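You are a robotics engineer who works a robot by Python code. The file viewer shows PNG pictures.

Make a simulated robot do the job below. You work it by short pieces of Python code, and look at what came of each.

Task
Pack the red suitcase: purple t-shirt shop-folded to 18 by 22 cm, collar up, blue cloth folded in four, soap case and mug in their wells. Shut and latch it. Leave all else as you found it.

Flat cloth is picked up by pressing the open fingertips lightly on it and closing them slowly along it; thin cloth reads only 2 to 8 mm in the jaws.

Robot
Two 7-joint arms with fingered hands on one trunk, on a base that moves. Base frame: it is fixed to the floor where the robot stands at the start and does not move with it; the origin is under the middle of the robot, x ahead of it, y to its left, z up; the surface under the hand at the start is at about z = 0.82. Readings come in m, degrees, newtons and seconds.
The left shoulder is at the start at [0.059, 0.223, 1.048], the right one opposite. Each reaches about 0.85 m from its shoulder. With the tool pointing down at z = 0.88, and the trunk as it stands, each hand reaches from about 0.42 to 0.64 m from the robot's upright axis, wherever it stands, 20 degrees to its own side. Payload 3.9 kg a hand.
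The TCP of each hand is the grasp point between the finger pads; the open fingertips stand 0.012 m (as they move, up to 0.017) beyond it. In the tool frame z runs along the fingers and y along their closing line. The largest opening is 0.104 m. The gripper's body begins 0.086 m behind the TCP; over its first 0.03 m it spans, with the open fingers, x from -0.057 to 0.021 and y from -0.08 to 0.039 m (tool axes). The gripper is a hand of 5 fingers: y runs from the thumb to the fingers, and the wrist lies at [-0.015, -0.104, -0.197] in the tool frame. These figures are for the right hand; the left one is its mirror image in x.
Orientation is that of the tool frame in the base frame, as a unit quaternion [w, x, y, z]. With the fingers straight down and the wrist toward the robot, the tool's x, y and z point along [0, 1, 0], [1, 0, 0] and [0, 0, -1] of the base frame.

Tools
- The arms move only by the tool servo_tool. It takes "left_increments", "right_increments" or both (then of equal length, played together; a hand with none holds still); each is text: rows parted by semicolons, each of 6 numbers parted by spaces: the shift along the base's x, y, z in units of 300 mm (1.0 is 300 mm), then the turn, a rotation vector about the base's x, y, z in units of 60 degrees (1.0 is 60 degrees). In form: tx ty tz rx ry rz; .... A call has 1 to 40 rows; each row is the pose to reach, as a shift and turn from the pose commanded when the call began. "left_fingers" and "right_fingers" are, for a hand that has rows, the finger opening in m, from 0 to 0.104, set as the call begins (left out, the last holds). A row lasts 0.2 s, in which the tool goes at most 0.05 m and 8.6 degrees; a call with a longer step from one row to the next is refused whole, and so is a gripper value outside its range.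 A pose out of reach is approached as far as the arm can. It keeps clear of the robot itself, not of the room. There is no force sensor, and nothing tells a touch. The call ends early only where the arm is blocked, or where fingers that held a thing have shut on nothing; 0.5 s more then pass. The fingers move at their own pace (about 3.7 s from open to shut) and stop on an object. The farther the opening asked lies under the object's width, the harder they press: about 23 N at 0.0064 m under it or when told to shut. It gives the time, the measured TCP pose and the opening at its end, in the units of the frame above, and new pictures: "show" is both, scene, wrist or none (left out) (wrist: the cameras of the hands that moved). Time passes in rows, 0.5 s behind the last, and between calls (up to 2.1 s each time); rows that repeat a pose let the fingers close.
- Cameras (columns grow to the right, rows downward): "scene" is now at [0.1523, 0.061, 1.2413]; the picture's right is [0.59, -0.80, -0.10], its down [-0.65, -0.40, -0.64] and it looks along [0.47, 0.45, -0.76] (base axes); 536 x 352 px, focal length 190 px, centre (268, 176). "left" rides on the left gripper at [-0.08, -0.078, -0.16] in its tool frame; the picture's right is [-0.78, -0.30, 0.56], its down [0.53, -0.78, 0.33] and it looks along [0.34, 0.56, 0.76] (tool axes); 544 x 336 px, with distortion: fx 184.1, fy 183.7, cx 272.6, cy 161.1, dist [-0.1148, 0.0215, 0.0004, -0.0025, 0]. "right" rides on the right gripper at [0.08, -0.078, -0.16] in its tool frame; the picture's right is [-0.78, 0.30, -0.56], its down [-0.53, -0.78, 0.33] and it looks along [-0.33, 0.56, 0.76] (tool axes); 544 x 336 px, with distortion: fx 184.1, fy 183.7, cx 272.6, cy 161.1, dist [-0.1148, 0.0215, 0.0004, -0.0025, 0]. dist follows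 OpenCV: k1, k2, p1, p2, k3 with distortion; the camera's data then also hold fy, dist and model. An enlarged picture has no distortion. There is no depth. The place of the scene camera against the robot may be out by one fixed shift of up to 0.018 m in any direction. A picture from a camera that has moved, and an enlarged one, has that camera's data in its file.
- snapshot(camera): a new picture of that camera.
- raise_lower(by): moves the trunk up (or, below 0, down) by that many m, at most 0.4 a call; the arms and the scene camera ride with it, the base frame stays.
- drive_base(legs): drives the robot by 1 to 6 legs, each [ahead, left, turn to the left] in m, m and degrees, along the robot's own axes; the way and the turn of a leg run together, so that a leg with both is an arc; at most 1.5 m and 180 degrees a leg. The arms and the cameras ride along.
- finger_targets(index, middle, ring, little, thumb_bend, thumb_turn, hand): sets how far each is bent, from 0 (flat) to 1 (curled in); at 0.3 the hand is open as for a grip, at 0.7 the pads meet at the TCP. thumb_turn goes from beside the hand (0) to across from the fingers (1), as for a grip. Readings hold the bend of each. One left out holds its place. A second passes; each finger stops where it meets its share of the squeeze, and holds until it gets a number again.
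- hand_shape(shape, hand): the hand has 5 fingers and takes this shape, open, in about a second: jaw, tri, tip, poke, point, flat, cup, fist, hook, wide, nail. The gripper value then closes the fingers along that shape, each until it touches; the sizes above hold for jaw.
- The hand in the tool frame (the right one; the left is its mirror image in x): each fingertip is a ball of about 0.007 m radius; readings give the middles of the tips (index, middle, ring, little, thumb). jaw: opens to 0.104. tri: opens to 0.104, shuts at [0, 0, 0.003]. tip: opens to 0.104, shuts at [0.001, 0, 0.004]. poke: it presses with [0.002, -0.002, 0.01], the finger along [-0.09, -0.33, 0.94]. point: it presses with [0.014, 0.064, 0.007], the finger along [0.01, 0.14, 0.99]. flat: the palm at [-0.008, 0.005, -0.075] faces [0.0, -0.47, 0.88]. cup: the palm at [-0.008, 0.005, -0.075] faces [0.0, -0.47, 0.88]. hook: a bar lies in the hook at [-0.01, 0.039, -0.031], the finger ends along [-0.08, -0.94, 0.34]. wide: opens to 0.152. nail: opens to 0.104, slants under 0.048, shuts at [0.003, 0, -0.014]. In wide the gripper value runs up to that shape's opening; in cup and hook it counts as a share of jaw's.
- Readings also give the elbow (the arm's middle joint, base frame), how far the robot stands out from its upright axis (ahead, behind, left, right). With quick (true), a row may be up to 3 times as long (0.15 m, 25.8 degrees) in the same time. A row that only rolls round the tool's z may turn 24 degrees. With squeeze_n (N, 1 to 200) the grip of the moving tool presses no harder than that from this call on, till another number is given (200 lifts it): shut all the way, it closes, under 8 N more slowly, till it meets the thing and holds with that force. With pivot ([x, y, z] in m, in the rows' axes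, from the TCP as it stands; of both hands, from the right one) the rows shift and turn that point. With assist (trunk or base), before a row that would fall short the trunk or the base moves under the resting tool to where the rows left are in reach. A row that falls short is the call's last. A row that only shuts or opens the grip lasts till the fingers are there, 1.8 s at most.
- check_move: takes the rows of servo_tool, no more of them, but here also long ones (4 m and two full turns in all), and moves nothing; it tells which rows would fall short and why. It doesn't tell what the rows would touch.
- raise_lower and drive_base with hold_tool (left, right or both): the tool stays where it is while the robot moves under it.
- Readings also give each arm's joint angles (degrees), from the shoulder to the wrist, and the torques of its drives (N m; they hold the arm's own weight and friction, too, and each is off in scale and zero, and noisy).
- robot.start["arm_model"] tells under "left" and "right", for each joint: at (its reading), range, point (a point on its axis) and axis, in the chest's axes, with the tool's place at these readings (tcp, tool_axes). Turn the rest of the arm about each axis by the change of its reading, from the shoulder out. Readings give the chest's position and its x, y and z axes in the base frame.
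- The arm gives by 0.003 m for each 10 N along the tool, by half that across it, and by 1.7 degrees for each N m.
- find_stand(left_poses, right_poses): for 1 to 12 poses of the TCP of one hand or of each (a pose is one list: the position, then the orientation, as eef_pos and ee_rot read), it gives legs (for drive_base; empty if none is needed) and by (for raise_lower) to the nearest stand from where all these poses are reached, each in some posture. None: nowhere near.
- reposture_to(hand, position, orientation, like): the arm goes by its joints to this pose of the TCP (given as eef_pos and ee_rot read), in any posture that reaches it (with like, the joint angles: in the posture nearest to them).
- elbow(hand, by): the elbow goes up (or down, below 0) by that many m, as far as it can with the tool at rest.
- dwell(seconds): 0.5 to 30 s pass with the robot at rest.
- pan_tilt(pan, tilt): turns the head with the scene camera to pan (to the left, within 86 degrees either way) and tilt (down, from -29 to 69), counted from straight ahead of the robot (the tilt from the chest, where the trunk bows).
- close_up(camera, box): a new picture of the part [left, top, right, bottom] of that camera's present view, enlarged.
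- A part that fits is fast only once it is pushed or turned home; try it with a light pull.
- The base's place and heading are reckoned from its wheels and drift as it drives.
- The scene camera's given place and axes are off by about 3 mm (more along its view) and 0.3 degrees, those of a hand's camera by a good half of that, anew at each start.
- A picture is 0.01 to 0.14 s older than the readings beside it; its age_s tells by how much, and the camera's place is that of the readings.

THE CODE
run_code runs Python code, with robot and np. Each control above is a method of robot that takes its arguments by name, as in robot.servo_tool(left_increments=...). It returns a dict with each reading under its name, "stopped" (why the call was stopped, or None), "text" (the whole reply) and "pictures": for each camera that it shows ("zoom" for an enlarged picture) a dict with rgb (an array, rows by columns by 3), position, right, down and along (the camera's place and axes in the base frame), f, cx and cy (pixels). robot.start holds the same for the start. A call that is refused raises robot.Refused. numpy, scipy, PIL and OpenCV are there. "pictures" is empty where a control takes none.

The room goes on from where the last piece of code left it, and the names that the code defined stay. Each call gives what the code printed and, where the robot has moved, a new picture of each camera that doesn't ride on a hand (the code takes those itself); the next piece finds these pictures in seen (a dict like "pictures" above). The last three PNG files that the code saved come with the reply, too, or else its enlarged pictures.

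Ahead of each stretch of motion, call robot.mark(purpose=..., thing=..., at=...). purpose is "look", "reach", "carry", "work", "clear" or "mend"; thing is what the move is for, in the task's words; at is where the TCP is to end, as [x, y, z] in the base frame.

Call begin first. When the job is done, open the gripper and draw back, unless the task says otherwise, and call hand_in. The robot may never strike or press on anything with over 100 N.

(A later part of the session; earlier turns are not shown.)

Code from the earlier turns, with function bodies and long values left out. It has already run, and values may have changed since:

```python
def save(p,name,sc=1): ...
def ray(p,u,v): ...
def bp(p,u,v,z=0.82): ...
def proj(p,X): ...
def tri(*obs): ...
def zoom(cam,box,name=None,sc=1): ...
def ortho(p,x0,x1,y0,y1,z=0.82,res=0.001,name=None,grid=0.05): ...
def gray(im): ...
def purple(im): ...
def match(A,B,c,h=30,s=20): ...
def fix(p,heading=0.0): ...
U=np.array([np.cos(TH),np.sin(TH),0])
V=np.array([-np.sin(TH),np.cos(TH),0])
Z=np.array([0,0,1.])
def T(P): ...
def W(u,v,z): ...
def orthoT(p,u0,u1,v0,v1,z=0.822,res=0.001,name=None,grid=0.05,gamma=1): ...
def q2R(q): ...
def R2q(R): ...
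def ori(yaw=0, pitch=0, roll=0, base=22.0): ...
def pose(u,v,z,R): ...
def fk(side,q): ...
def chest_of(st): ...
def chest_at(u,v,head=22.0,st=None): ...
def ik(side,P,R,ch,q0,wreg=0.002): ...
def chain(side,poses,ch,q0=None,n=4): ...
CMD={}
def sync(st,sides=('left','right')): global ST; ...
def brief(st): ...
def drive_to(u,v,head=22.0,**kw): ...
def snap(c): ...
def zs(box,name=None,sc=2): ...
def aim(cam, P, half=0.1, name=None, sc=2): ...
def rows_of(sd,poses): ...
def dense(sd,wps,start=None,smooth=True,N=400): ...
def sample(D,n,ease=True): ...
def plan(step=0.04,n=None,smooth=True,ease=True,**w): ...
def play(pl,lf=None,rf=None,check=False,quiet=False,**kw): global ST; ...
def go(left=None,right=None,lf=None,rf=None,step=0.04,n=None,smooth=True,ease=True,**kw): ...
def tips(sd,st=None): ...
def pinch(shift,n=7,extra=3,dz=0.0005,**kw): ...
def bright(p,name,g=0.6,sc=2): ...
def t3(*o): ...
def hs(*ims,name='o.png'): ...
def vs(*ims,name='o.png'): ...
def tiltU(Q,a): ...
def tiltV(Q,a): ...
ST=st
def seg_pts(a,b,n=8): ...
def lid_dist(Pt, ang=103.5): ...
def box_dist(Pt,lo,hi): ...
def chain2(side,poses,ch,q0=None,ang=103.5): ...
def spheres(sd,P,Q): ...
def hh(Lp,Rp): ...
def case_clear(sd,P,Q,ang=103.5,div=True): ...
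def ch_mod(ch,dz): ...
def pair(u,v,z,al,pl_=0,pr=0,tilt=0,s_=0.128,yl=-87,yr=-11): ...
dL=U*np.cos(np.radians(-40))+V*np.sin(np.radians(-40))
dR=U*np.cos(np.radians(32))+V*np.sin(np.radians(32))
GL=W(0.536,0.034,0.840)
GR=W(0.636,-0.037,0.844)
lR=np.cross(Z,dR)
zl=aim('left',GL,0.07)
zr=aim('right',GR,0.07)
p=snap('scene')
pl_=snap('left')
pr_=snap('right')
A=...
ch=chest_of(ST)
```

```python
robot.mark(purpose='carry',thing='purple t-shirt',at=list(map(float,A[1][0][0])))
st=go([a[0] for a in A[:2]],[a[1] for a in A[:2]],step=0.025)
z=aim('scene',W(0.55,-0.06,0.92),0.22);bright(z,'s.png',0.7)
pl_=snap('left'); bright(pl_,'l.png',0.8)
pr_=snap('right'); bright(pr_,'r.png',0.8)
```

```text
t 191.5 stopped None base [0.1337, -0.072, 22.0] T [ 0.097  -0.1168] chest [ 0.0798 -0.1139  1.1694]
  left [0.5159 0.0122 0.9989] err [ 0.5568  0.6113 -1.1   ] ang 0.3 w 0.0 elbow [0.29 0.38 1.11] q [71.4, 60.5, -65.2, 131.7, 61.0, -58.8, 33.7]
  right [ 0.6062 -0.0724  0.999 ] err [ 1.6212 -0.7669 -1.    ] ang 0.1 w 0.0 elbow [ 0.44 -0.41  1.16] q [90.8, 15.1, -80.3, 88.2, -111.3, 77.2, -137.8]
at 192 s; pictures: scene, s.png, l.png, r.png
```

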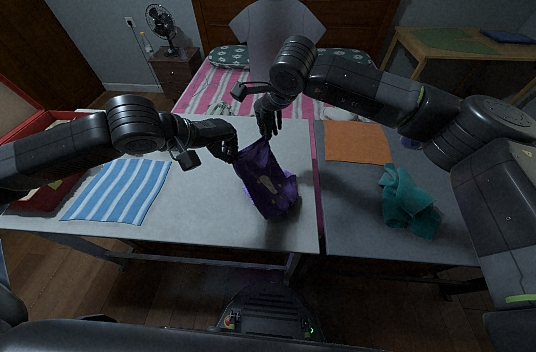

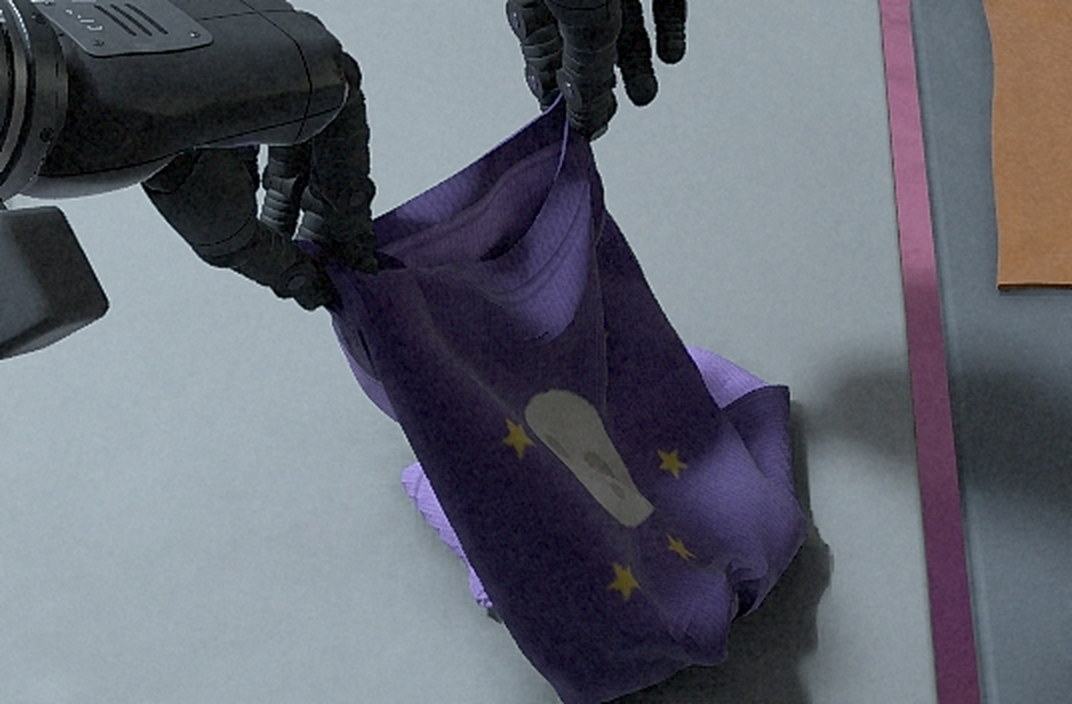

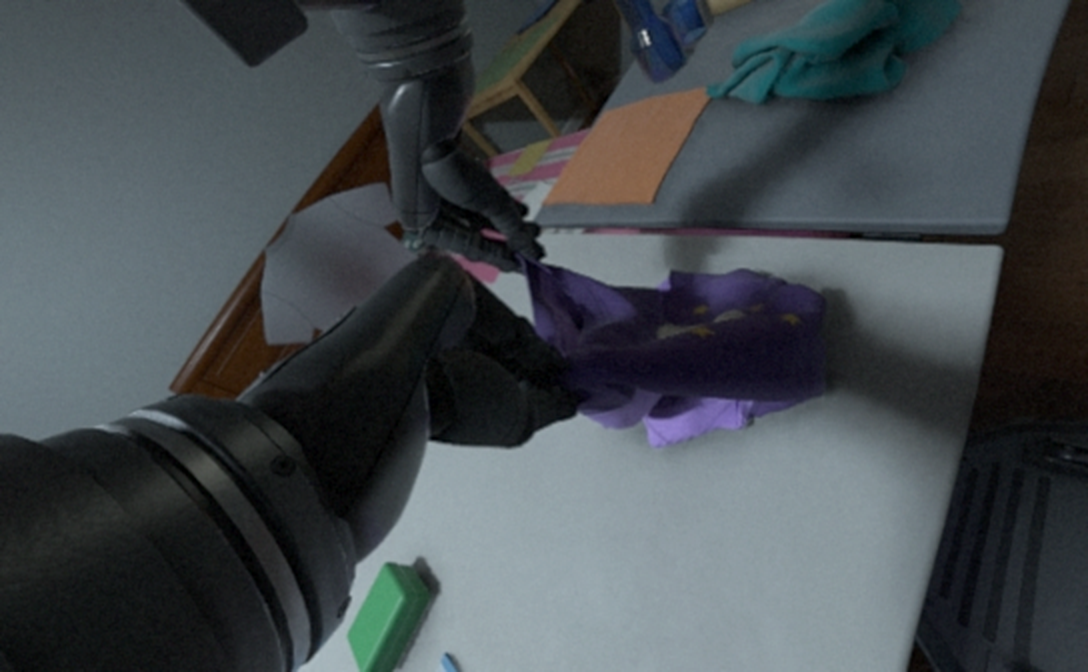

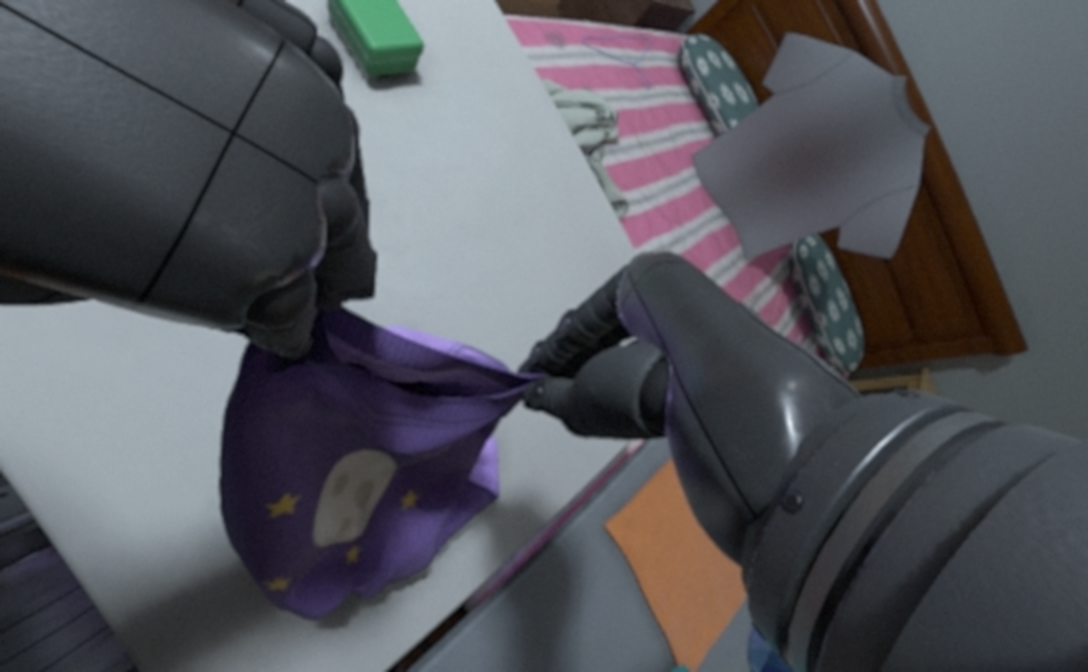

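```python
robot.mark(purpose='carry',thing='purple t-shirt',at=list(map(float,A[3][0][0]+0.09*Z)))
st=go([a[0] for a in A[2:]],[a[1] for a in A[2:]],step=0.025)
st=robot.raise_lower(by=0.09);sync(st);brief(st)
p=snap('scene');bright(p,'s.png',0.7)
pl_=snap('left'); bright(pl_,'l.png',0.7)
pr_=snap('right'); bright(pr_,'r.png',0.7)
```

```text
t 195.2 stopped None base [0.1337, -0.072, 22.0] T [ 0.097  -0.1168] chest [ 0.0796 -0.1147  1.1696]
  left [ 0.4856 -0.0175  1.2484] err [ 0.9538  0.2302 -1.6   ] ang 0.2 w 0.0 elbow [0.35 0.33 1.23] q [103.5, 46.6, -50.2, 120.2, 88.6, -84.0, 37.9]
  right [ 0.5766 -0.1036  1.249 ] err [ 1.2186 -1.3462 -1.    ] ang 0.1 w 0.0 elbow [ 0.41 -0.46  1.26] q [108.3, 25.6, -64.7, 104.2, -112.2, 81.1, -129.3]
t 197.0 stopped None base [0.1338, -0.072, 22.0] T [ 0.0971 -0.1169] chest [ 0.0685 -0.1147  1.2596]
  left [ 0.4854 -0.0177  1.3377] err [0. 0. 0.] ang 0.0 w 0.0 elbow [0.36 0.31 1.29] q [93.0, 41.0, -40.6, 118.7, 83.6, -91.3, 35.8]
  right [ 0.5765 -0.1035  1.3383] err [0. 0. 0.] ang 0.0 w 0.0 elbow [ 0.39 -0.47  1.36] q [108.0, 26.4, -68.7, 102.7, -111.3, 77.3, -129.5]
at 198 s; pictures: scene, s.png, l.png, r.png
```

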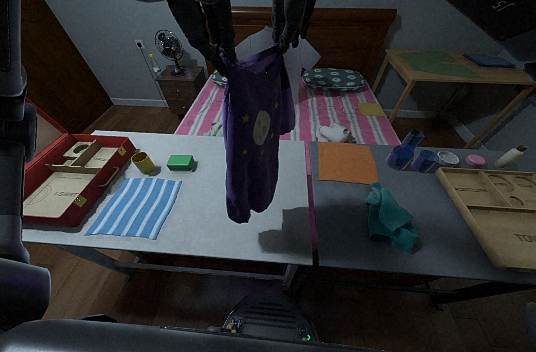

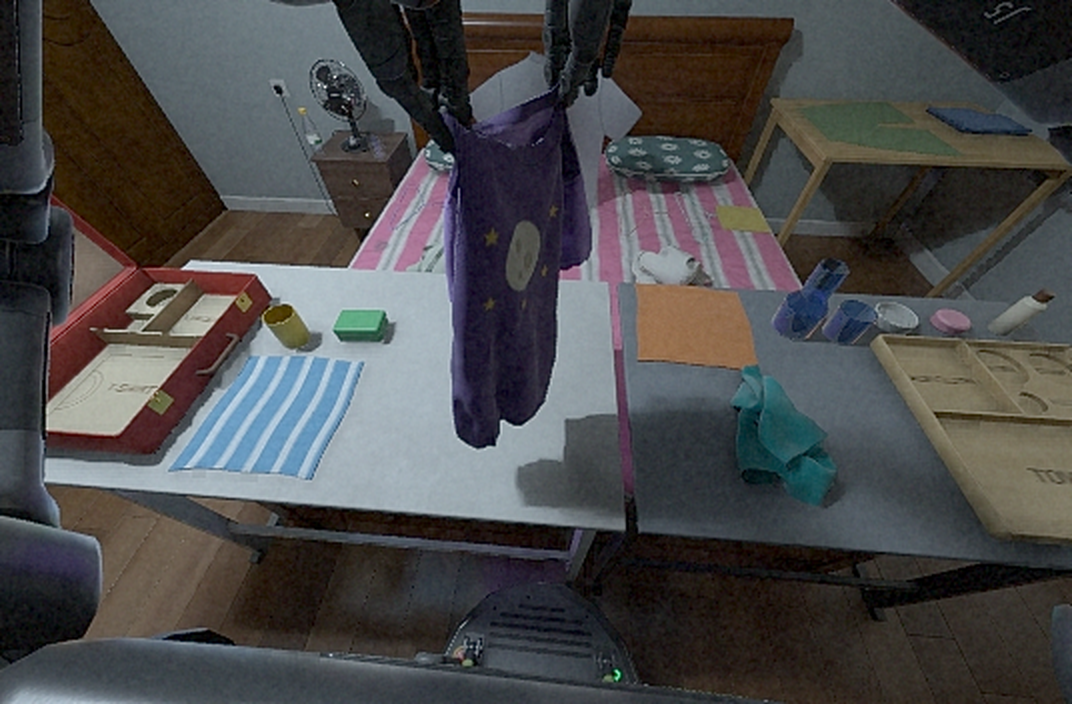

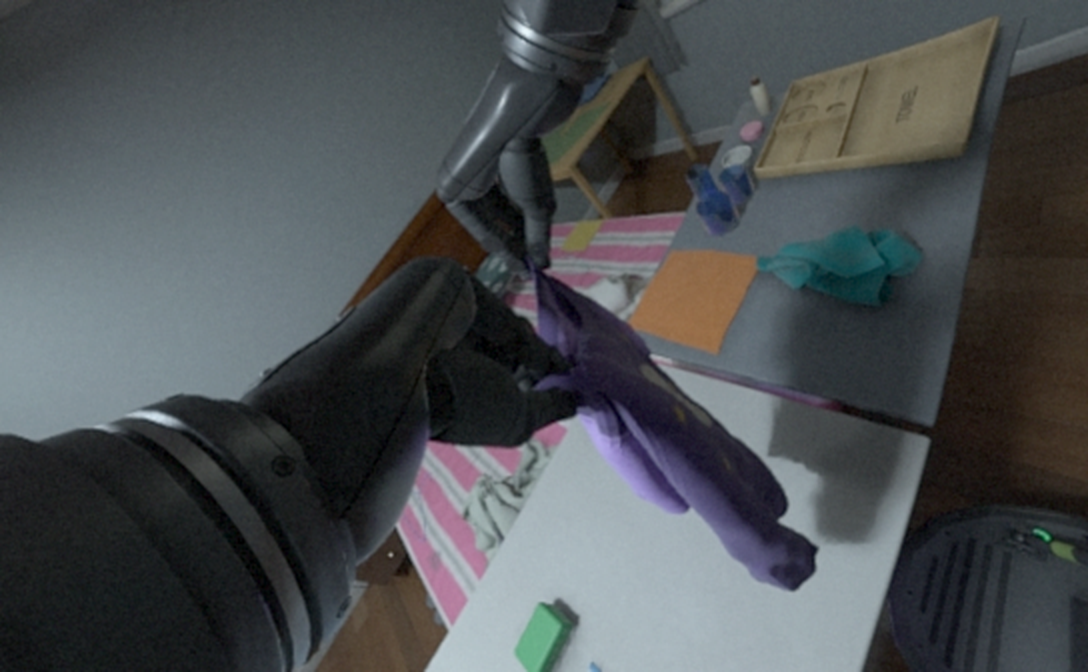

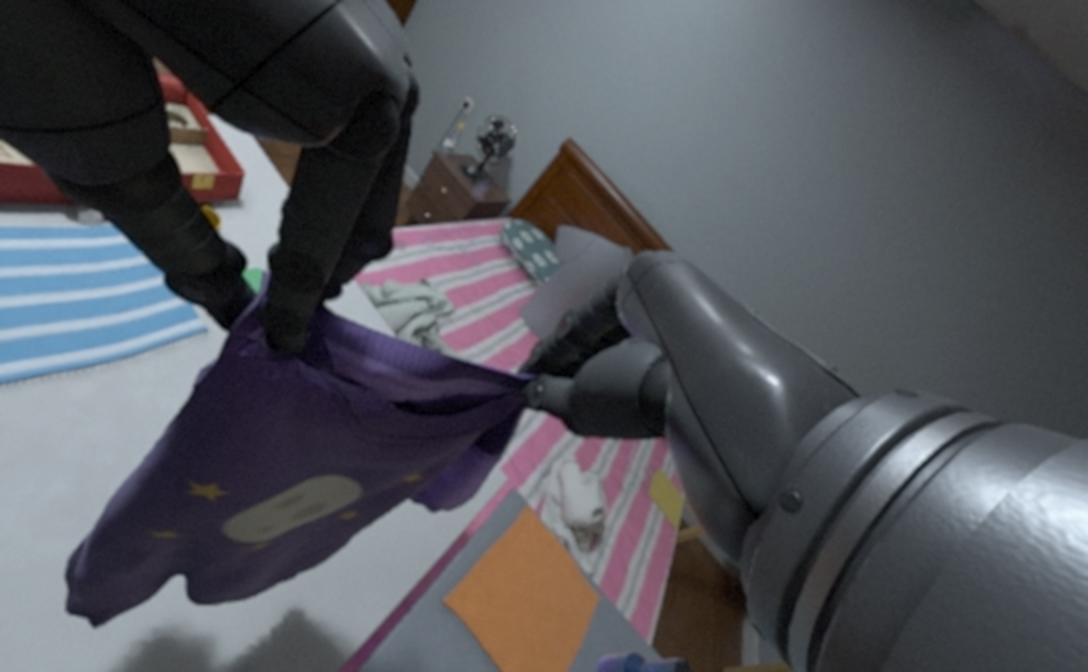

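```python
z=zs([180,20,340,240]);print(z['rgb'].shape);bright(z,'s.png',0.55,sc=3)
z=zoom('left',[240,110,440,310]);bright(z,'l.png',0.6,sc=3)
z=zoom('right',[10,110,290,330]);bright(z,'r.png',0.55,sc=3)
```

```text
(352, 536, 3)
at 198 s; pictures: s.png, l.png, r.png
```

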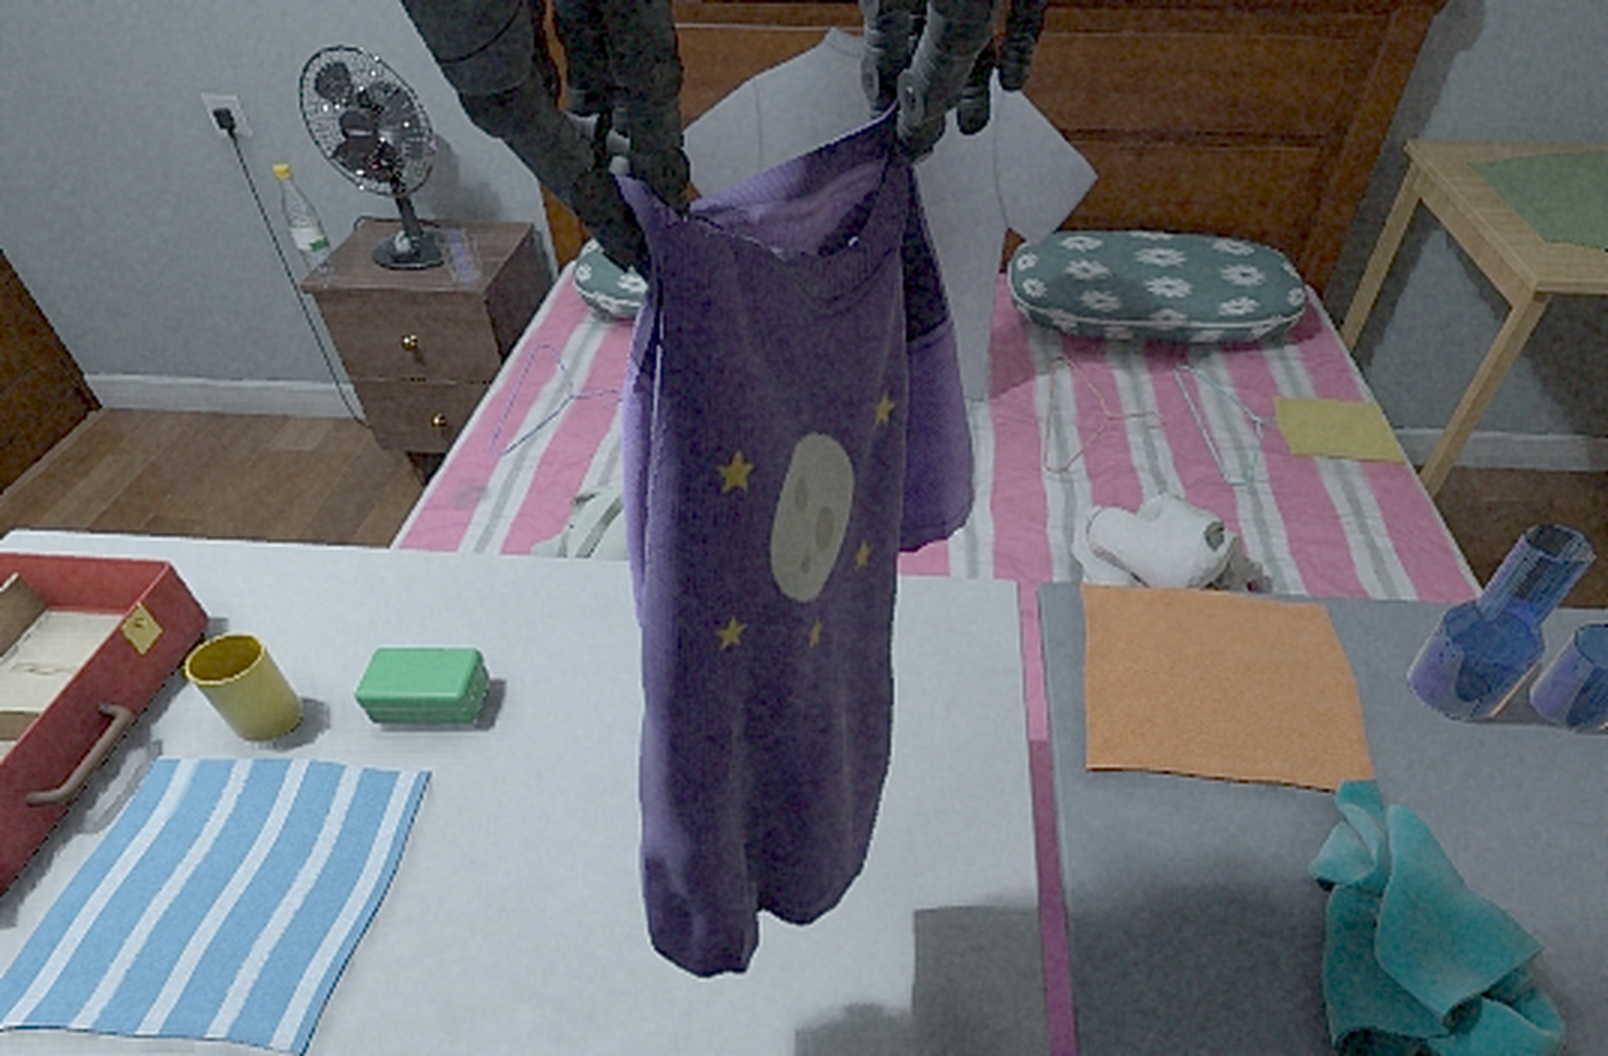

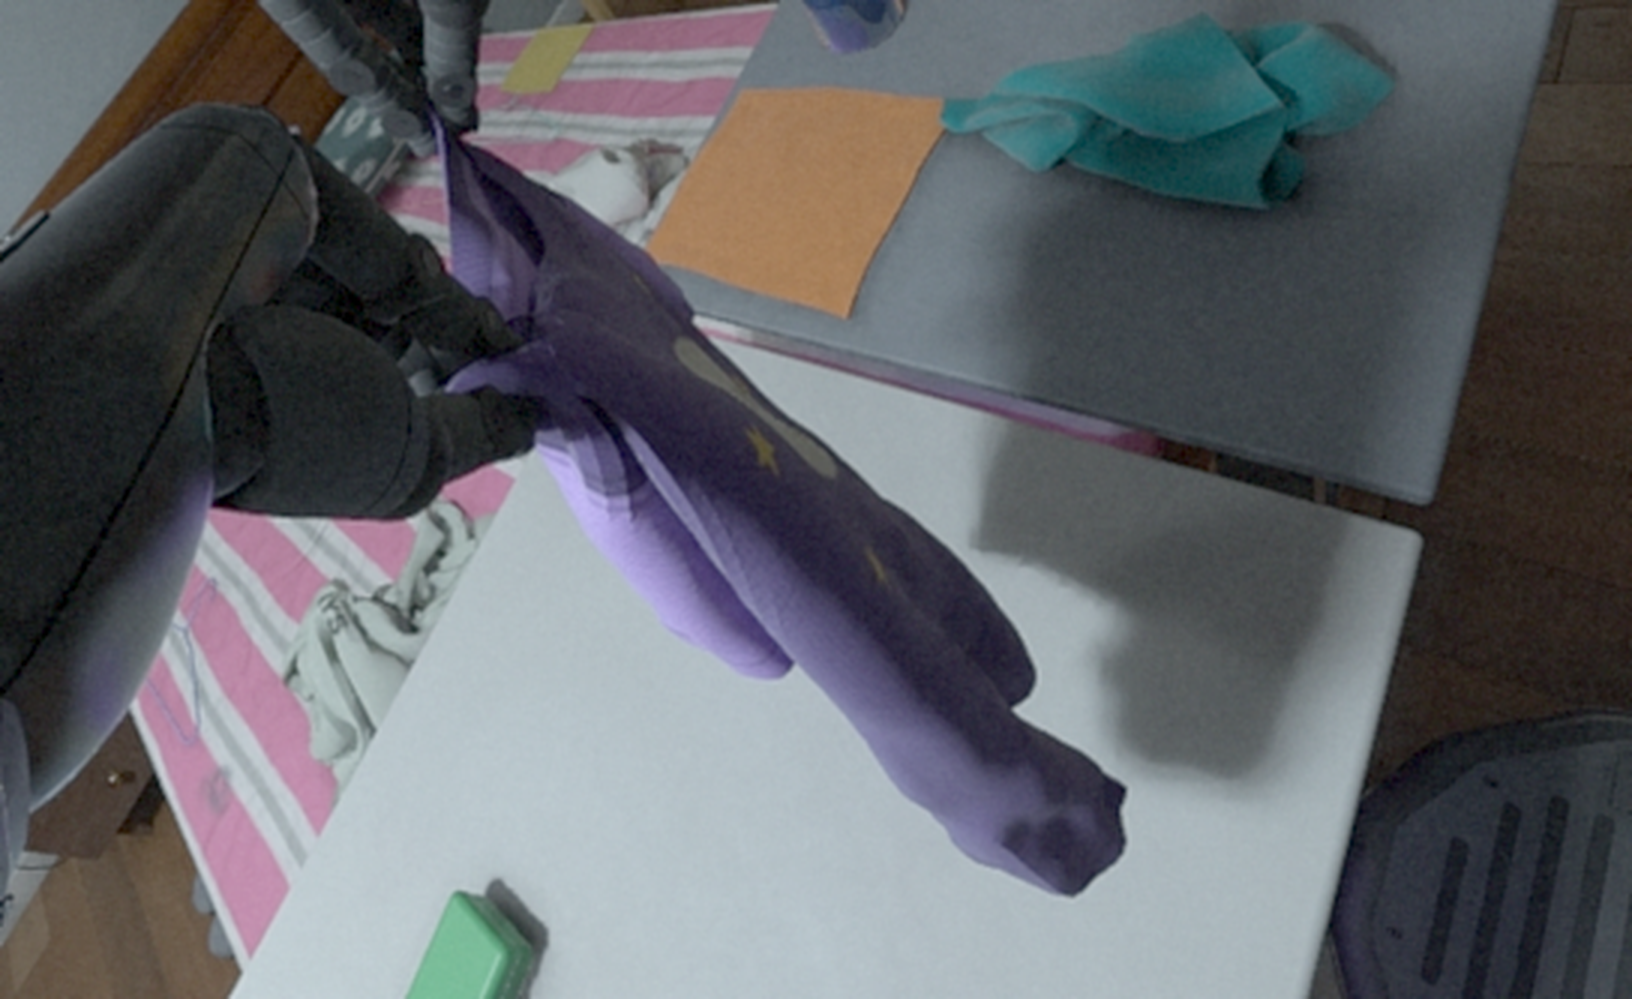

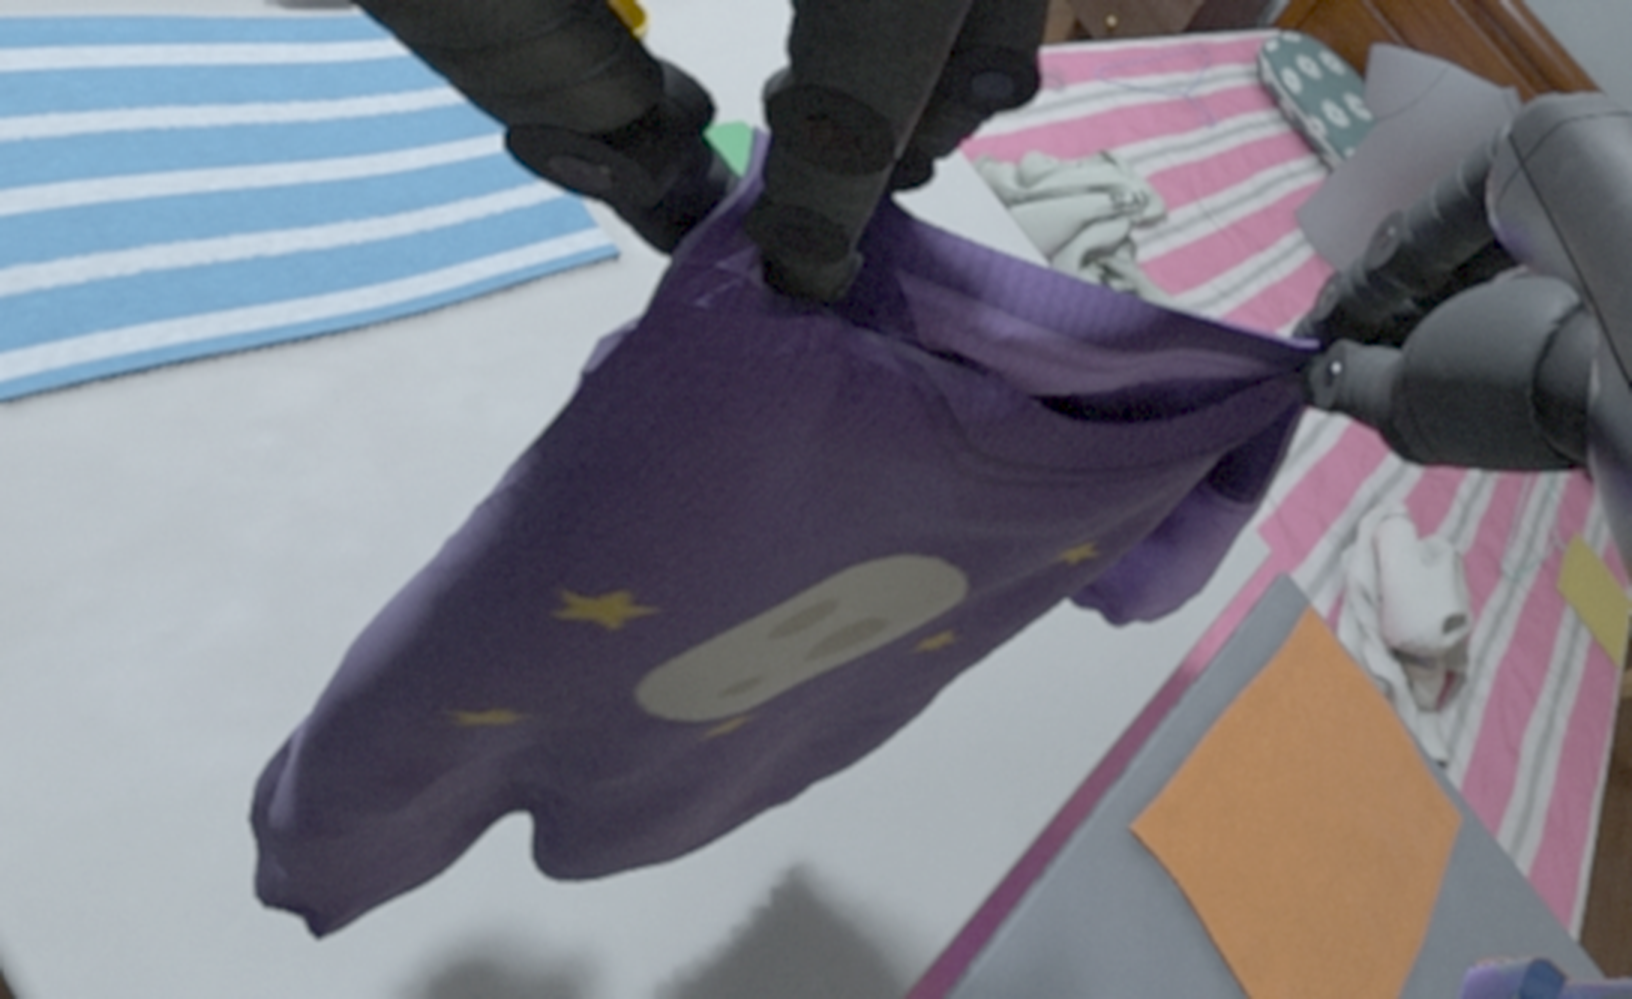

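```python
zS=zs([180,20,340,240]);zL=zoom('left',[240,110,440,310]);zR=zoom('right',[10,110,290,330])
a=U*np.cos(np.radians(47))+V*np.sin(np.radians(47));l=np.cross(Z,a);c0=W(0.53,-0.06,0)
def t33(nm,*o):
    X,e=tri(*[(p,x/3,y/3) for p,x,y in o]);d=X-c0;print(nm,'back %.3f left %.3f z %.3f'%(d@a,d@l,X[2]),np.round(e,4));return X
t33('starL1',(zS,735,472),(zL,762,448),(zR,605,608))
t33('starL2',(zS,731,633),(zL,877,567),(zR,487,717))
t33('starR1',(zS,884,408),(zR,1078,552))
t33('starR2',(zS,862,555),(zR,935,640))
t33('starR3',(zS,815,633),(zR,730,728))
t33('moon crater',(zS,823,530),(zR,845,637))
t33('hemL',(zS,742,970),(zL,1125,795),(zR,318,935))
t33('hemL2',(zS,690,970),(zL,1075,893))
t33('notch',(zS,760,908),(zL,1012,708),(zR,525,812))
t33('hemR',(zS,805,922),(zL,1033,690),(zR,560,878))
t33('sleeveR',(zS,935,545),(zR,1120,622))
t33('sleeveR seam',(zS,950,320),(zR,1258,497))
t33('sleeveL',(zS,640,620),(zL,785,675))
for nm,(x,y) in dict(L1=(660,300),L2=(642,620),L3=(642,900),R1=(905,330),R2=(895,620),R3=(865,865),Rs=(972,510)).items():
    o,d=ray(zS,x/3,y/3)
    for b in (-0.01,0.03):
        X=o+d*((b-(o-c0)@a)/(d@a));print(nm,b,'left %.3f z %.3f'%((X-c0)@l,X[2]),end=' | ')
    print()
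print('cam',(zS['position']-c0)@a,(zS['position']-c0)@l,zS['position'][2])
```

```text
starL1 back -0.040 left 0.059 z 1.263 [0.0018 0.001  0.0015]
starL2 back -0.044 left 0.073 z 1.195 [0.0025 0.0014 0.0018]
starR1 back -0.014 left -0.043 z 1.238 [0.0013 0.0013]
starR2 back -0.021 left -0.023 z 1.171 [0.0015 0.0015]
starR3 back -0.042 left 0.025 z 1.164 [0.0012 0.0012]
moon crater back -0.030 left 0.009 z 1.207 [0.0016 0.0016]
hemL back -0.061 left 0.106 z 0.963 [0.0031 0.0029 0.0016]
hemL2 back -0.023 left 0.126 z 0.928 [0.0082 0.0082]
notch back -0.033 left 0.067 z 0.954 [0.0006 0.0038 0.0042]
hemR back -0.048 left 0.049 z 0.929 [0.0046 0.0068 0.0024]
sleeveR back 0.004 left -0.112 z 1.118 [0.0028 0.0028]
sleeveR seam back 0.006 left -0.103 z 1.251 [0.0016 0.0016]
sleeveL back -0.002 left 0.090 z 1.184 [0.0016 0.0016]
L1 -0.01 left 0.059 z 1.314 | L1 0.03 left 0.035 z 1.293 | 
L2 -0.01 left 0.091 z 1.191 | L2 0.03 left 0.072 z 1.153 | 
L3 -0.01 left 0.128 z 1.005 | L3 0.03 left 0.115 z 0.939 | 
R1 -0.01 left -0.059 z 1.266 | R1 0.03 left -0.100 z 1.238 | 
R2 -0.01 left -0.063 z 1.098 | R2 0.03 left -0.106 z 1.045 | 
R3 -0.01 left -0.046 z 0.858 | R3 0.03 left -0.086 z 0.770 | 
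Rs -0.01 left -0.120 z 1.145 | Rs 0.03 left -0.171 z 1.100 | 
cam -0.2796700468733611 0.22165899211849976 1.4507
at 198 s; pictures: 450_zoom.png, 451_zoom.png, 452_zoom.png
```

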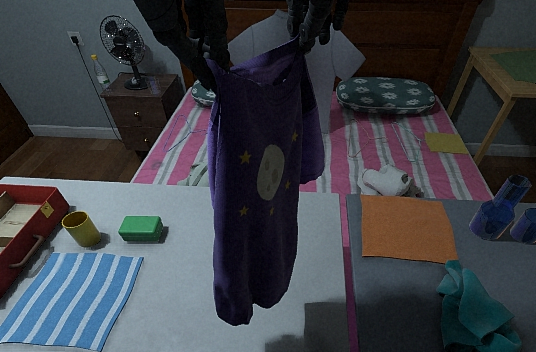

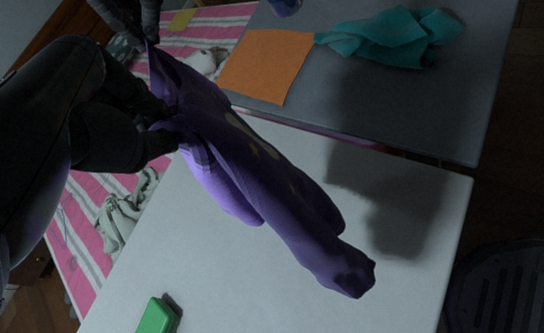

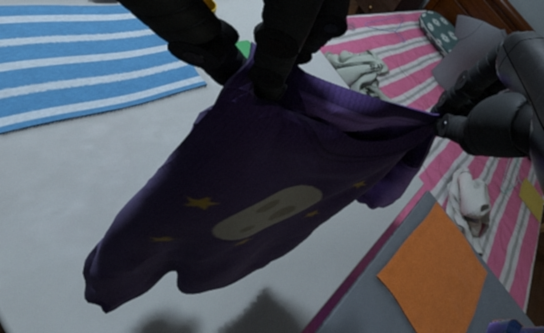

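```python
def pair2(u,v,z,al,pl_,pr,dz=0.0,da=0.0,s_=0.12,yr=-18,yl=-87):
    L,R=pair(u,v,z,al,pl_,pr,s_=s_,yr=yr,yl=yl);a=U*np.cos(np.radians(al))+V*np.sin(np.radians(al))
    return (L[0]-dz*Z+da*a,L[1]),R
ch=chest_of(ST)
for al,s0,e0 in [(32,(0.80,0.13),(0.47,-0.075)),(40,(0.77,0.16),(0.47,-0.10))]:
    s0=np.array(s0);e0=np.array(e0)
    B=[pair2(*s0,1.29,al,22,30,dz=0.03),pair2(*(s0*0.85+e0*0.15),1.21,al,20,25,dz=0.03),pair2(*(s0*0.45+e0*0.55),1.04,al,10,0,dz=0.025,da=0.01),pair2(*(s0*0.12+e0*0.88),0.91,al,5,-15,dz=0.01,da=0.025),pair2(*e0,0.85,al,0,-22,da=0.03)]
    print(al,[hh(*b)[0] for b in B])
    chain2('left',[b[0] for b in B],ch);chain2('right',[b[1] for b in B],ch)
    t=go([b[0] for b in B],[b[1] for b in B],step=0.03,check=True)
```

```text
32 [np.float64(0.072), np.float64(0.07), np.float64(0.06), np.float64(0.05), np.float64(0.038)]
left [0.768 0.181 1.26 ] q [100.  23. -36.   9.  89. -85. -67.] err 0.001 0.3 elbow [0.41 0.22 1.33] lid 0.65 case 0.56 table 0.48
left [0.719 0.15  1.18 ] q [ 72.  38. -33.  60.  92. -78. -44.] err 0.000 0.0 elbow [0.36 0.3  1.2 ] lid 0.62 case 0.41 table 0.38
left [0.595 0.073 1.015] q [ 44.  48. -38. 100.  80. -64. -22.] err 0.000 0.0 elbow [0.28 0.34 1.11] lid 0.57 case 0.34 table 0.30
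left [0.499 0.014 0.9  ] q [ 27.  46. -43. 114.  58. -57.  -9.] err 0.000 0.0 elbow [0.23 0.33 1.06] lid 0.58 case 0.34 table 0.25
left [ 0.464 -0.008  0.85 ] q [ 23.  42. -48. 114.  47. -59.  -4.] err 0.000 0.0 elbow [0.22 0.31 1.03] lid 0.60 case 0.35 table 0.22
right [0.832 0.079 1.29 ] q [ 104.  -21.  -90.   22. -124.   38. -133.] err 0.028 5.9 elbow [ 0.4  -0.2   1.33] lid 0.97 case 0.77 table 0.48
right [0.782 0.048 1.21 ] q [ 101.  -15.  -93.   36. -125.   49. -126.] err 0.000 0.0 elbow [ 0.41 -0.23  1.32] lid 0.96 case 0.74 table 0.48
right [ 0.65  -0.034  1.04 ] q [  94.    5. -100.   76. -118.   64. -113.] err 0.000 0.0 elbow [ 0.43 -0.35  1.28] lid 0.99 case 0.73 table 0.42
right [ 0.541 -0.101  0.91 ] q [  85.   15. -107.   93. -119.   64. -106.] err 0.000 0.0 elbow [ 0.43 -0.41  1.22] lid 1.02 case 0.74 table 0.31
right [ 0.502 -0.126  0.85 ] q [  79.   17. -110.   93. -118.   62. -107.] err 0.000 0.0 elbow [ 0.42 -0.42  1.19] lid 1.03 case 0.74 table 0.25
right hand would fall short: row 10, 11, 12, 13 (row 10: the arm would meet the robot's body; short by 0.012 m and 1.0 degrees; another posture of the arm reaches the last pose; with assist the robot looks for a place from which the rows are in reach)
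40 [np.float64(0.072), np.float64(0.07), np.float64(0.06), np.float64(0.05), np.float64(0.038)]
left [0.731 0.206 1.26 ] q [ 84.  39. -34.  50.  90. -81. -42.] err 0.000 0.0 elbow [0.37 0.3  1.25] lid 0.63 case 0.45 table 0.43
left [0.686 0.167 1.18 ] q [ 66.  47. -33.  77.  91. -72. -30.] err 0.000 0.0 elbow [0.32 0.34 1.18] lid 0.58 case 0.38 table 0.36
left [0.574 0.069 1.015] q [ 41.  52. -38. 109.  71. -60.  -7.] err 0.000 0.0 elbow [0.26 0.36 1.11] lid 0.57 case 0.34 table 0.30
left [ 0.487 -0.007  0.9  ] q [ 25.  44. -45. 119.  44. -59.   7.] err 0.000 0.0 elbow [0.22 0.32 1.04] lid 0.59 case 0.34 table 0.25
left [ 0.454 -0.035  0.85 ] q [ 22.  38. -51. 118.  34. -62.  11.] err 0.000 0.0 elbow [0.22 0.3  1.02] lid 0.61 case 0.36 table 0.22
right [0.809 0.114 1.29 ] q [ 104.  -21.  -90.   25. -119.   35. -138.] err 0.027 5.6 elbow [ 0.4  -0.2   1.33] lid 0.96 case 0.76 table 0.49
right [0.764 0.075 1.21 ] q [ 101.  -14.  -94.   40. -120.   45. -130.] err 0.000 0.0 elbow [ 0.41 -0.24  1.32] lid 0.95 case 0.73 table 0.48
right [ 0.644 -0.029  1.04 ] q [  95.    6. -102.   78. -114.   58. -120.] err 0.000 0.0 elbow [ 0.43 -0.36  1.29] lid 1.00 case 0.74 table 0.42
right [ 0.545 -0.115  0.91 ] q [  87.   17. -110.   94. -116.   58. -115.] err 0.000 0.0 elbow [ 0.42 -0.42  1.24] lid 1.04 case 0.76 table 0.31
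right [ 0.509 -0.146  0.85 ] q [  82.   19. -114.   93. -115.   57. -117.] err 0.000 0.0 elbow [ 0.42 -0.43  1.21] lid 1.05 case 0.77 table 0.25
right hand would fall short: row 10, 11, 12, 13 (row 10: joint 2 at its end (1 is at the shoulder); short by 0.01 m and 0.0 degrees; another posture of the arm reaches the last pose; with assist the robot looks for a place from which the rows are in reach)
at 198 s; pictures: scene
```

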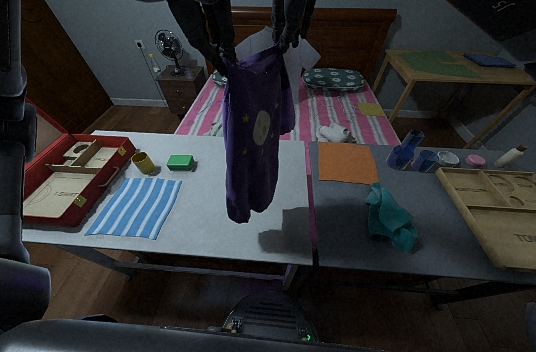

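```python
for al,s0,e0 in [(20,(0.80,0.07),(0.45,-0.055)),(22,(0.785,0.08),(0.44,-0.06))]:
    s0=np.array(s0);e0=np.array(e0)
    B=[pair2(*s0,1.275,al,22,32,dz=0.03,yl=-80),pair2(*(s0*0.85+e0*0.15),1.21,al,20,25,dz=0.03,yl=-80),pair2(*(s0*0.45+e0*0.55),1.04,al,10,0,dz=0.025,da=0.01,yl=-80),pair2(*(s0*0.12+e0*0.88),0.91,al,5,-15,dz=0.01,da=0.025,yl=-80),pair2(*e0,0.85,al,0,-22,da=0.03,yl=-80)]
    print(al,[hh(*b)[0] for b in B])
    chain2('left',[b[0] for b in B],ch);chain2('right',[b[1] for b in B],ch)
    t=go([b[0] for b in B],[b[1] for b in B],step=0.03,check=True)
```

```text
20 [np.float64(0.063), np.float64(0.063), np.float64(0.058), np.float64(0.049), np.float64(0.037)]
left [0.779 0.126 1.245] q [ 99.  18. -35.   8.  89. -84. -69.] err 0.003 0.9 elbow [0.42 0.2  1.33] lid 0.69 case 0.57 table 0.48
left [0.727 0.108 1.18 ] q [ 74.  32. -34.  56.  92. -80. -47.] err 0.000 0.0 elbow [0.38 0.27 1.2 ] lid 0.65 case 0.43 table 0.38
left [0.596 0.061 1.015] q [ 45.  45. -37.  97.  82. -67. -28.] err 0.000 0.0 elbow [0.29 0.33 1.1 ] lid 0.58 case 0.34 table 0.29
left [0.495 0.025 0.9  ] q [ 27.  48. -42. 113.  65. -57. -18.] err 0.000 0.0 elbow [0.22 0.34 1.06] lid 0.58 case 0.34 table 0.25
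left [0.458 0.012 0.85 ] q [ 22.  45. -46. 114.  54. -57. -13.] err 0.000 0.0 elbow [0.21 0.33 1.04] lid 0.59 case 0.35 table 0.23
right [0.821 0.014 1.275] q [ 104.  -21.  -90.   22. -134.   51. -122.] err 0.003 0.8 elbow [ 0.4  -0.2   1.33] lid 0.97 case 0.76 table 0.48
right [ 0.768 -0.005  1.21 ] q [ 101.   -8.  -92.   52. -135.   64. -110.] err 0.000 0.0 elbow [ 0.42 -0.28  1.32] lid 0.97 case 0.75 table 0.48
right [ 0.628 -0.055  1.04 ] q [  92.    7.  -96.   84. -125.   76.  -99.] err 0.000 0.0 elbow [ 0.43 -0.36  1.27] lid 0.99 case 0.73 table 0.42
right [ 0.513 -0.096  0.91 ] q [  80.   15. -102.   98. -125.   76.  -91.] err 0.000 0.0 elbow [ 0.42 -0.4   1.2 ] lid 1.01 case 0.73 table 0.31
right [ 0.471 -0.111  0.85 ] q [  74.   16. -105.   98. -125.   73.  -91.] err 0.000 0.0 elbow [ 0.41 -0.41  1.16] lid 1.01 case 0.73 table 0.25
every row is in reach
22 [np.float64(0.063), np.float64(0.063), np.float64(0.058), np.float64(0.049), np.float64(0.037)]
left [0.763 0.136 1.245] q [ 90.  26. -35.  30.  91. -84. -56.] err 0.000 0.0 elbow [0.41 0.24 1.28] lid 0.68 case 0.51 table 0.45
left [0.711 0.115 1.18 ] q [ 71.  36. -33.  64.  92. -78. -42.] err 0.000 0.0 elbow [0.37 0.29 1.19] lid 0.63 case 0.41 table 0.37
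left [0.582 0.062 1.015] q [ 43.  48. -37. 102.  81. -65. -24.] err 0.000 0.0 elbow [0.28 0.34 1.11] lid 0.57 case 0.34 table 0.29
left [0.482 0.022 0.9  ] q [ 25.  49. -43. 116.  61. -56. -12.] err 0.000 0.0 elbow [0.22 0.34 1.06] lid 0.58 case 0.34 table 0.26
left [0.445 0.007 0.85 ] q [ 20.  46. -47. 117.  50. -57.  -8.] err 0.000 0.0 elbow [0.2  0.33 1.04] lid 0.59 case 0.35 table 0.23
right [0.807 0.024 1.275] q [ 103.  -20.  -87.   26. -136.   53. -122.] err 0.000 0.0 elbow [ 0.4  -0.21  1.33] lid 0.96 case 0.76 table 0.48
right [0.756 0.003 1.21 ] q [ 100.   -7.  -90.   56. -137.   66. -110.] err 0.000 0.0 elbow [ 0.43 -0.28  1.32] lid 0.97 case 0.75 table 0.48
right [ 0.618 -0.053  1.04 ] q [  90.    8.  -94.   86. -126.   78. -100.] err 0.000 0.0 elbow [ 0.43 -0.37  1.26] lid 1.00 case 0.74 table 0.42
right [ 0.504 -0.099  0.91 ] q [  78.   16. -100.  100. -126.   77.  -93.] err 0.000 0.0 elbow [ 0.42 -0.41  1.19] lid 1.01 case 0.73 table 0.31
right [ 0.462 -0.116  0.85 ] q [  72.   18. -104.  100. -126.   74.  -93.] err 0.000 0.0 elbow [ 0.41 -0.42  1.16] lid 1.02 case 0.73 table 0.25
every row is in reach
at 198 s; pictures: scene
```

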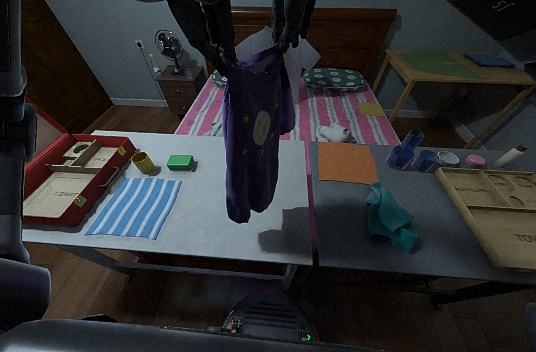

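```python
robot.mark(purpose='mend',thing='purple t-shirt',at=list(map(float,B[-1][1][0])))
st=go([B[0][0]],[B[0][1]],step=0.028)
z=aim('scene',W(0.77,0.08,1.06),0.36);bright(z,'s.png',0.6)
pl_=snap('left'); bright(pl_,'l.png',0.7)
pr_=snap('right'); bright(pr_,'r.png',0.7)
```

```text
t 201.4 stopped None base [0.1337, -0.072, 22.0] T [ 0.097  -0.1168] chest [ 0.0699 -0.1129  1.2604]
  left [0.763  0.1361 1.2458] err [0.5105 0.4395 0.8   ] ang 0.4 w 0.0 elbow [0.4  0.25 1.27] q [89.6, 27.1, -36.6, 33.2, 92.4, -82.8, -54.4]
  right [0.8078 0.0245 1.2752] err [0.3137 0.11   0.2   ] ang 0.2 w 0.0 elbow [ 0.4  -0.22  1.33] q [103.5, -18.1, -86.8, 29.9, -136.9, 54.0, -121.2]
at 203 s; pictures: scene, s.png, l.png, r.png
```

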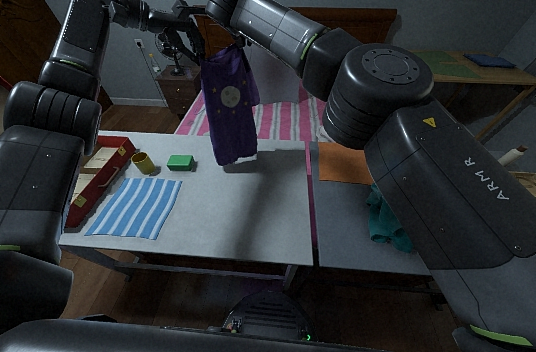

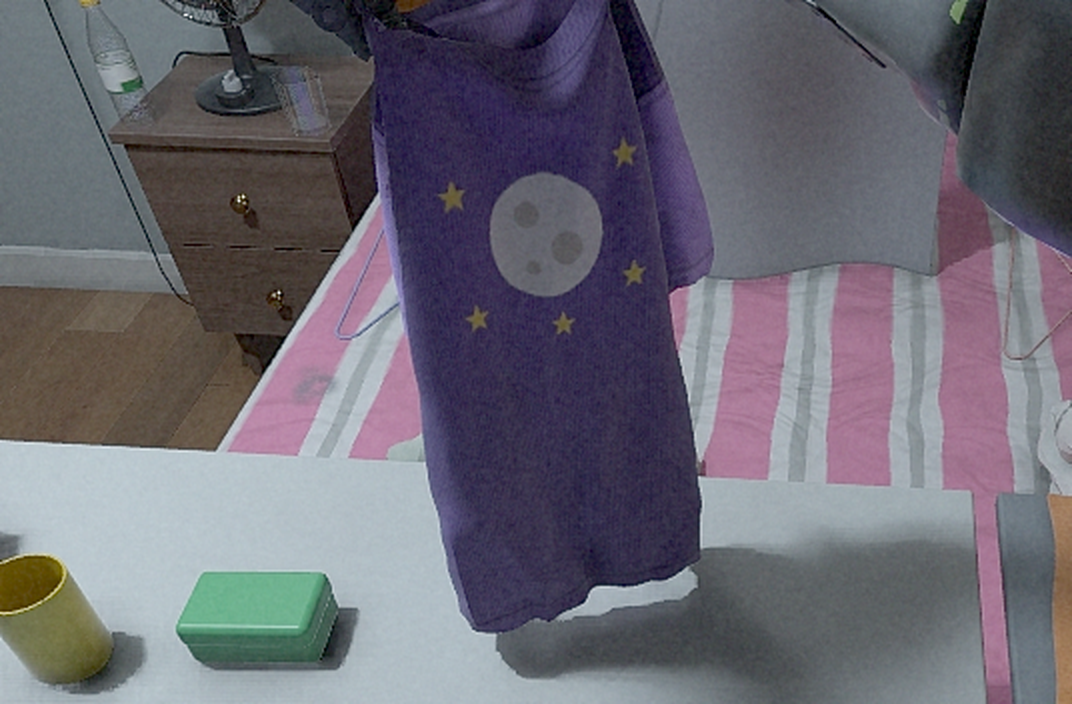

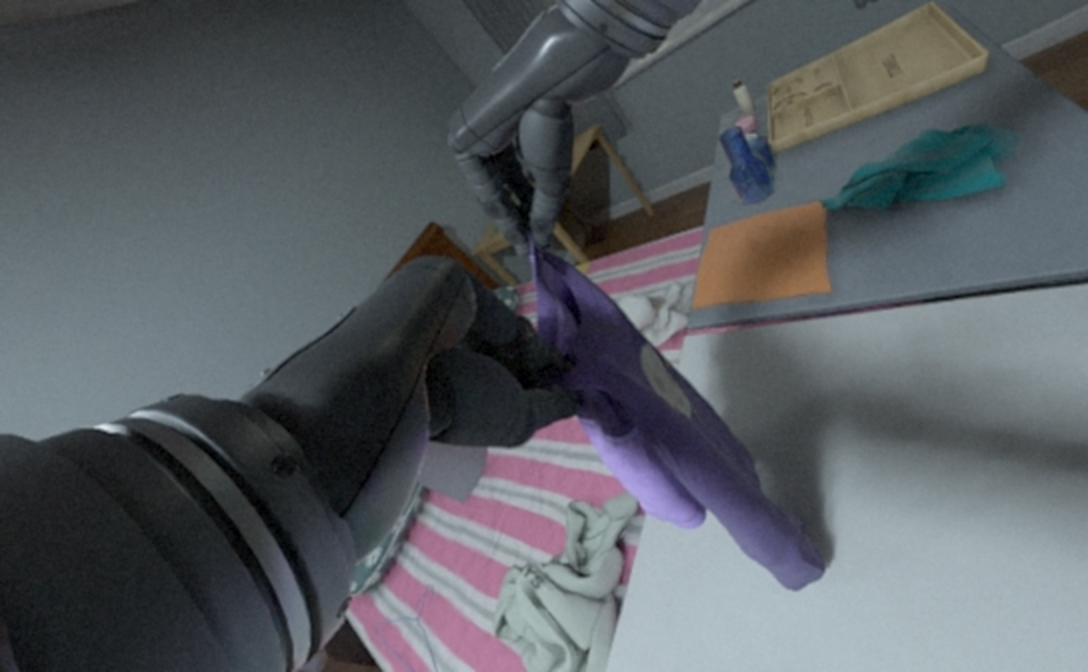

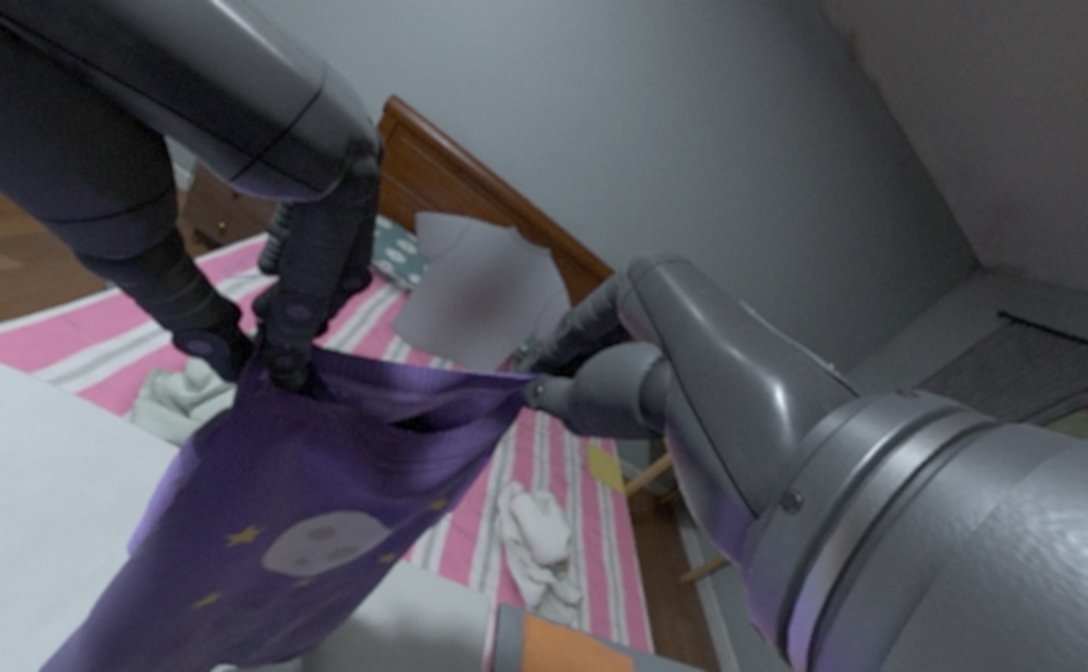

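```python
st=go([b[0] for b in B[1:]],[b[1] for b in B[1:]],step=0.022)
z=aim('scene',W(0.63,0.01,0.82),0.33);bright(z,'s.png',0.6)
orthoT(z,0.36,0.94,-0.25,0.30,z=0.826,res=0.0006,name='o.png',gamma=0.6)
pr_=snap('right'); bright(pr_,'r.png',0.7)
```

```text
t 209.9 stopped None base [0.1337, -0.072, 22.0] T [ 0.097  -0.1168] chest [ 0.0675 -0.1143  1.2584]
  left [0.445  0.0069 0.8514] err [-0.3493  0.0376  1.4   ] ang 0.2 w 0.0 elbow [0.22 0.34 1.06] q [25.3, 48.5, -53.4, 117.6, 50.4, -54.1, -3.5]
  right [ 0.4624 -0.1158  0.8508] err [-0.0663 -0.1193  0.8   ] ang 0.5 w 0.0 elbow [ 0.4  -0.42  1.15] q [70.4, 18.5, -101.0, 100.5, -127.2, 75.6, -94.4]
at 210 s; pictures: scene, s.png, o.png, r.png
```

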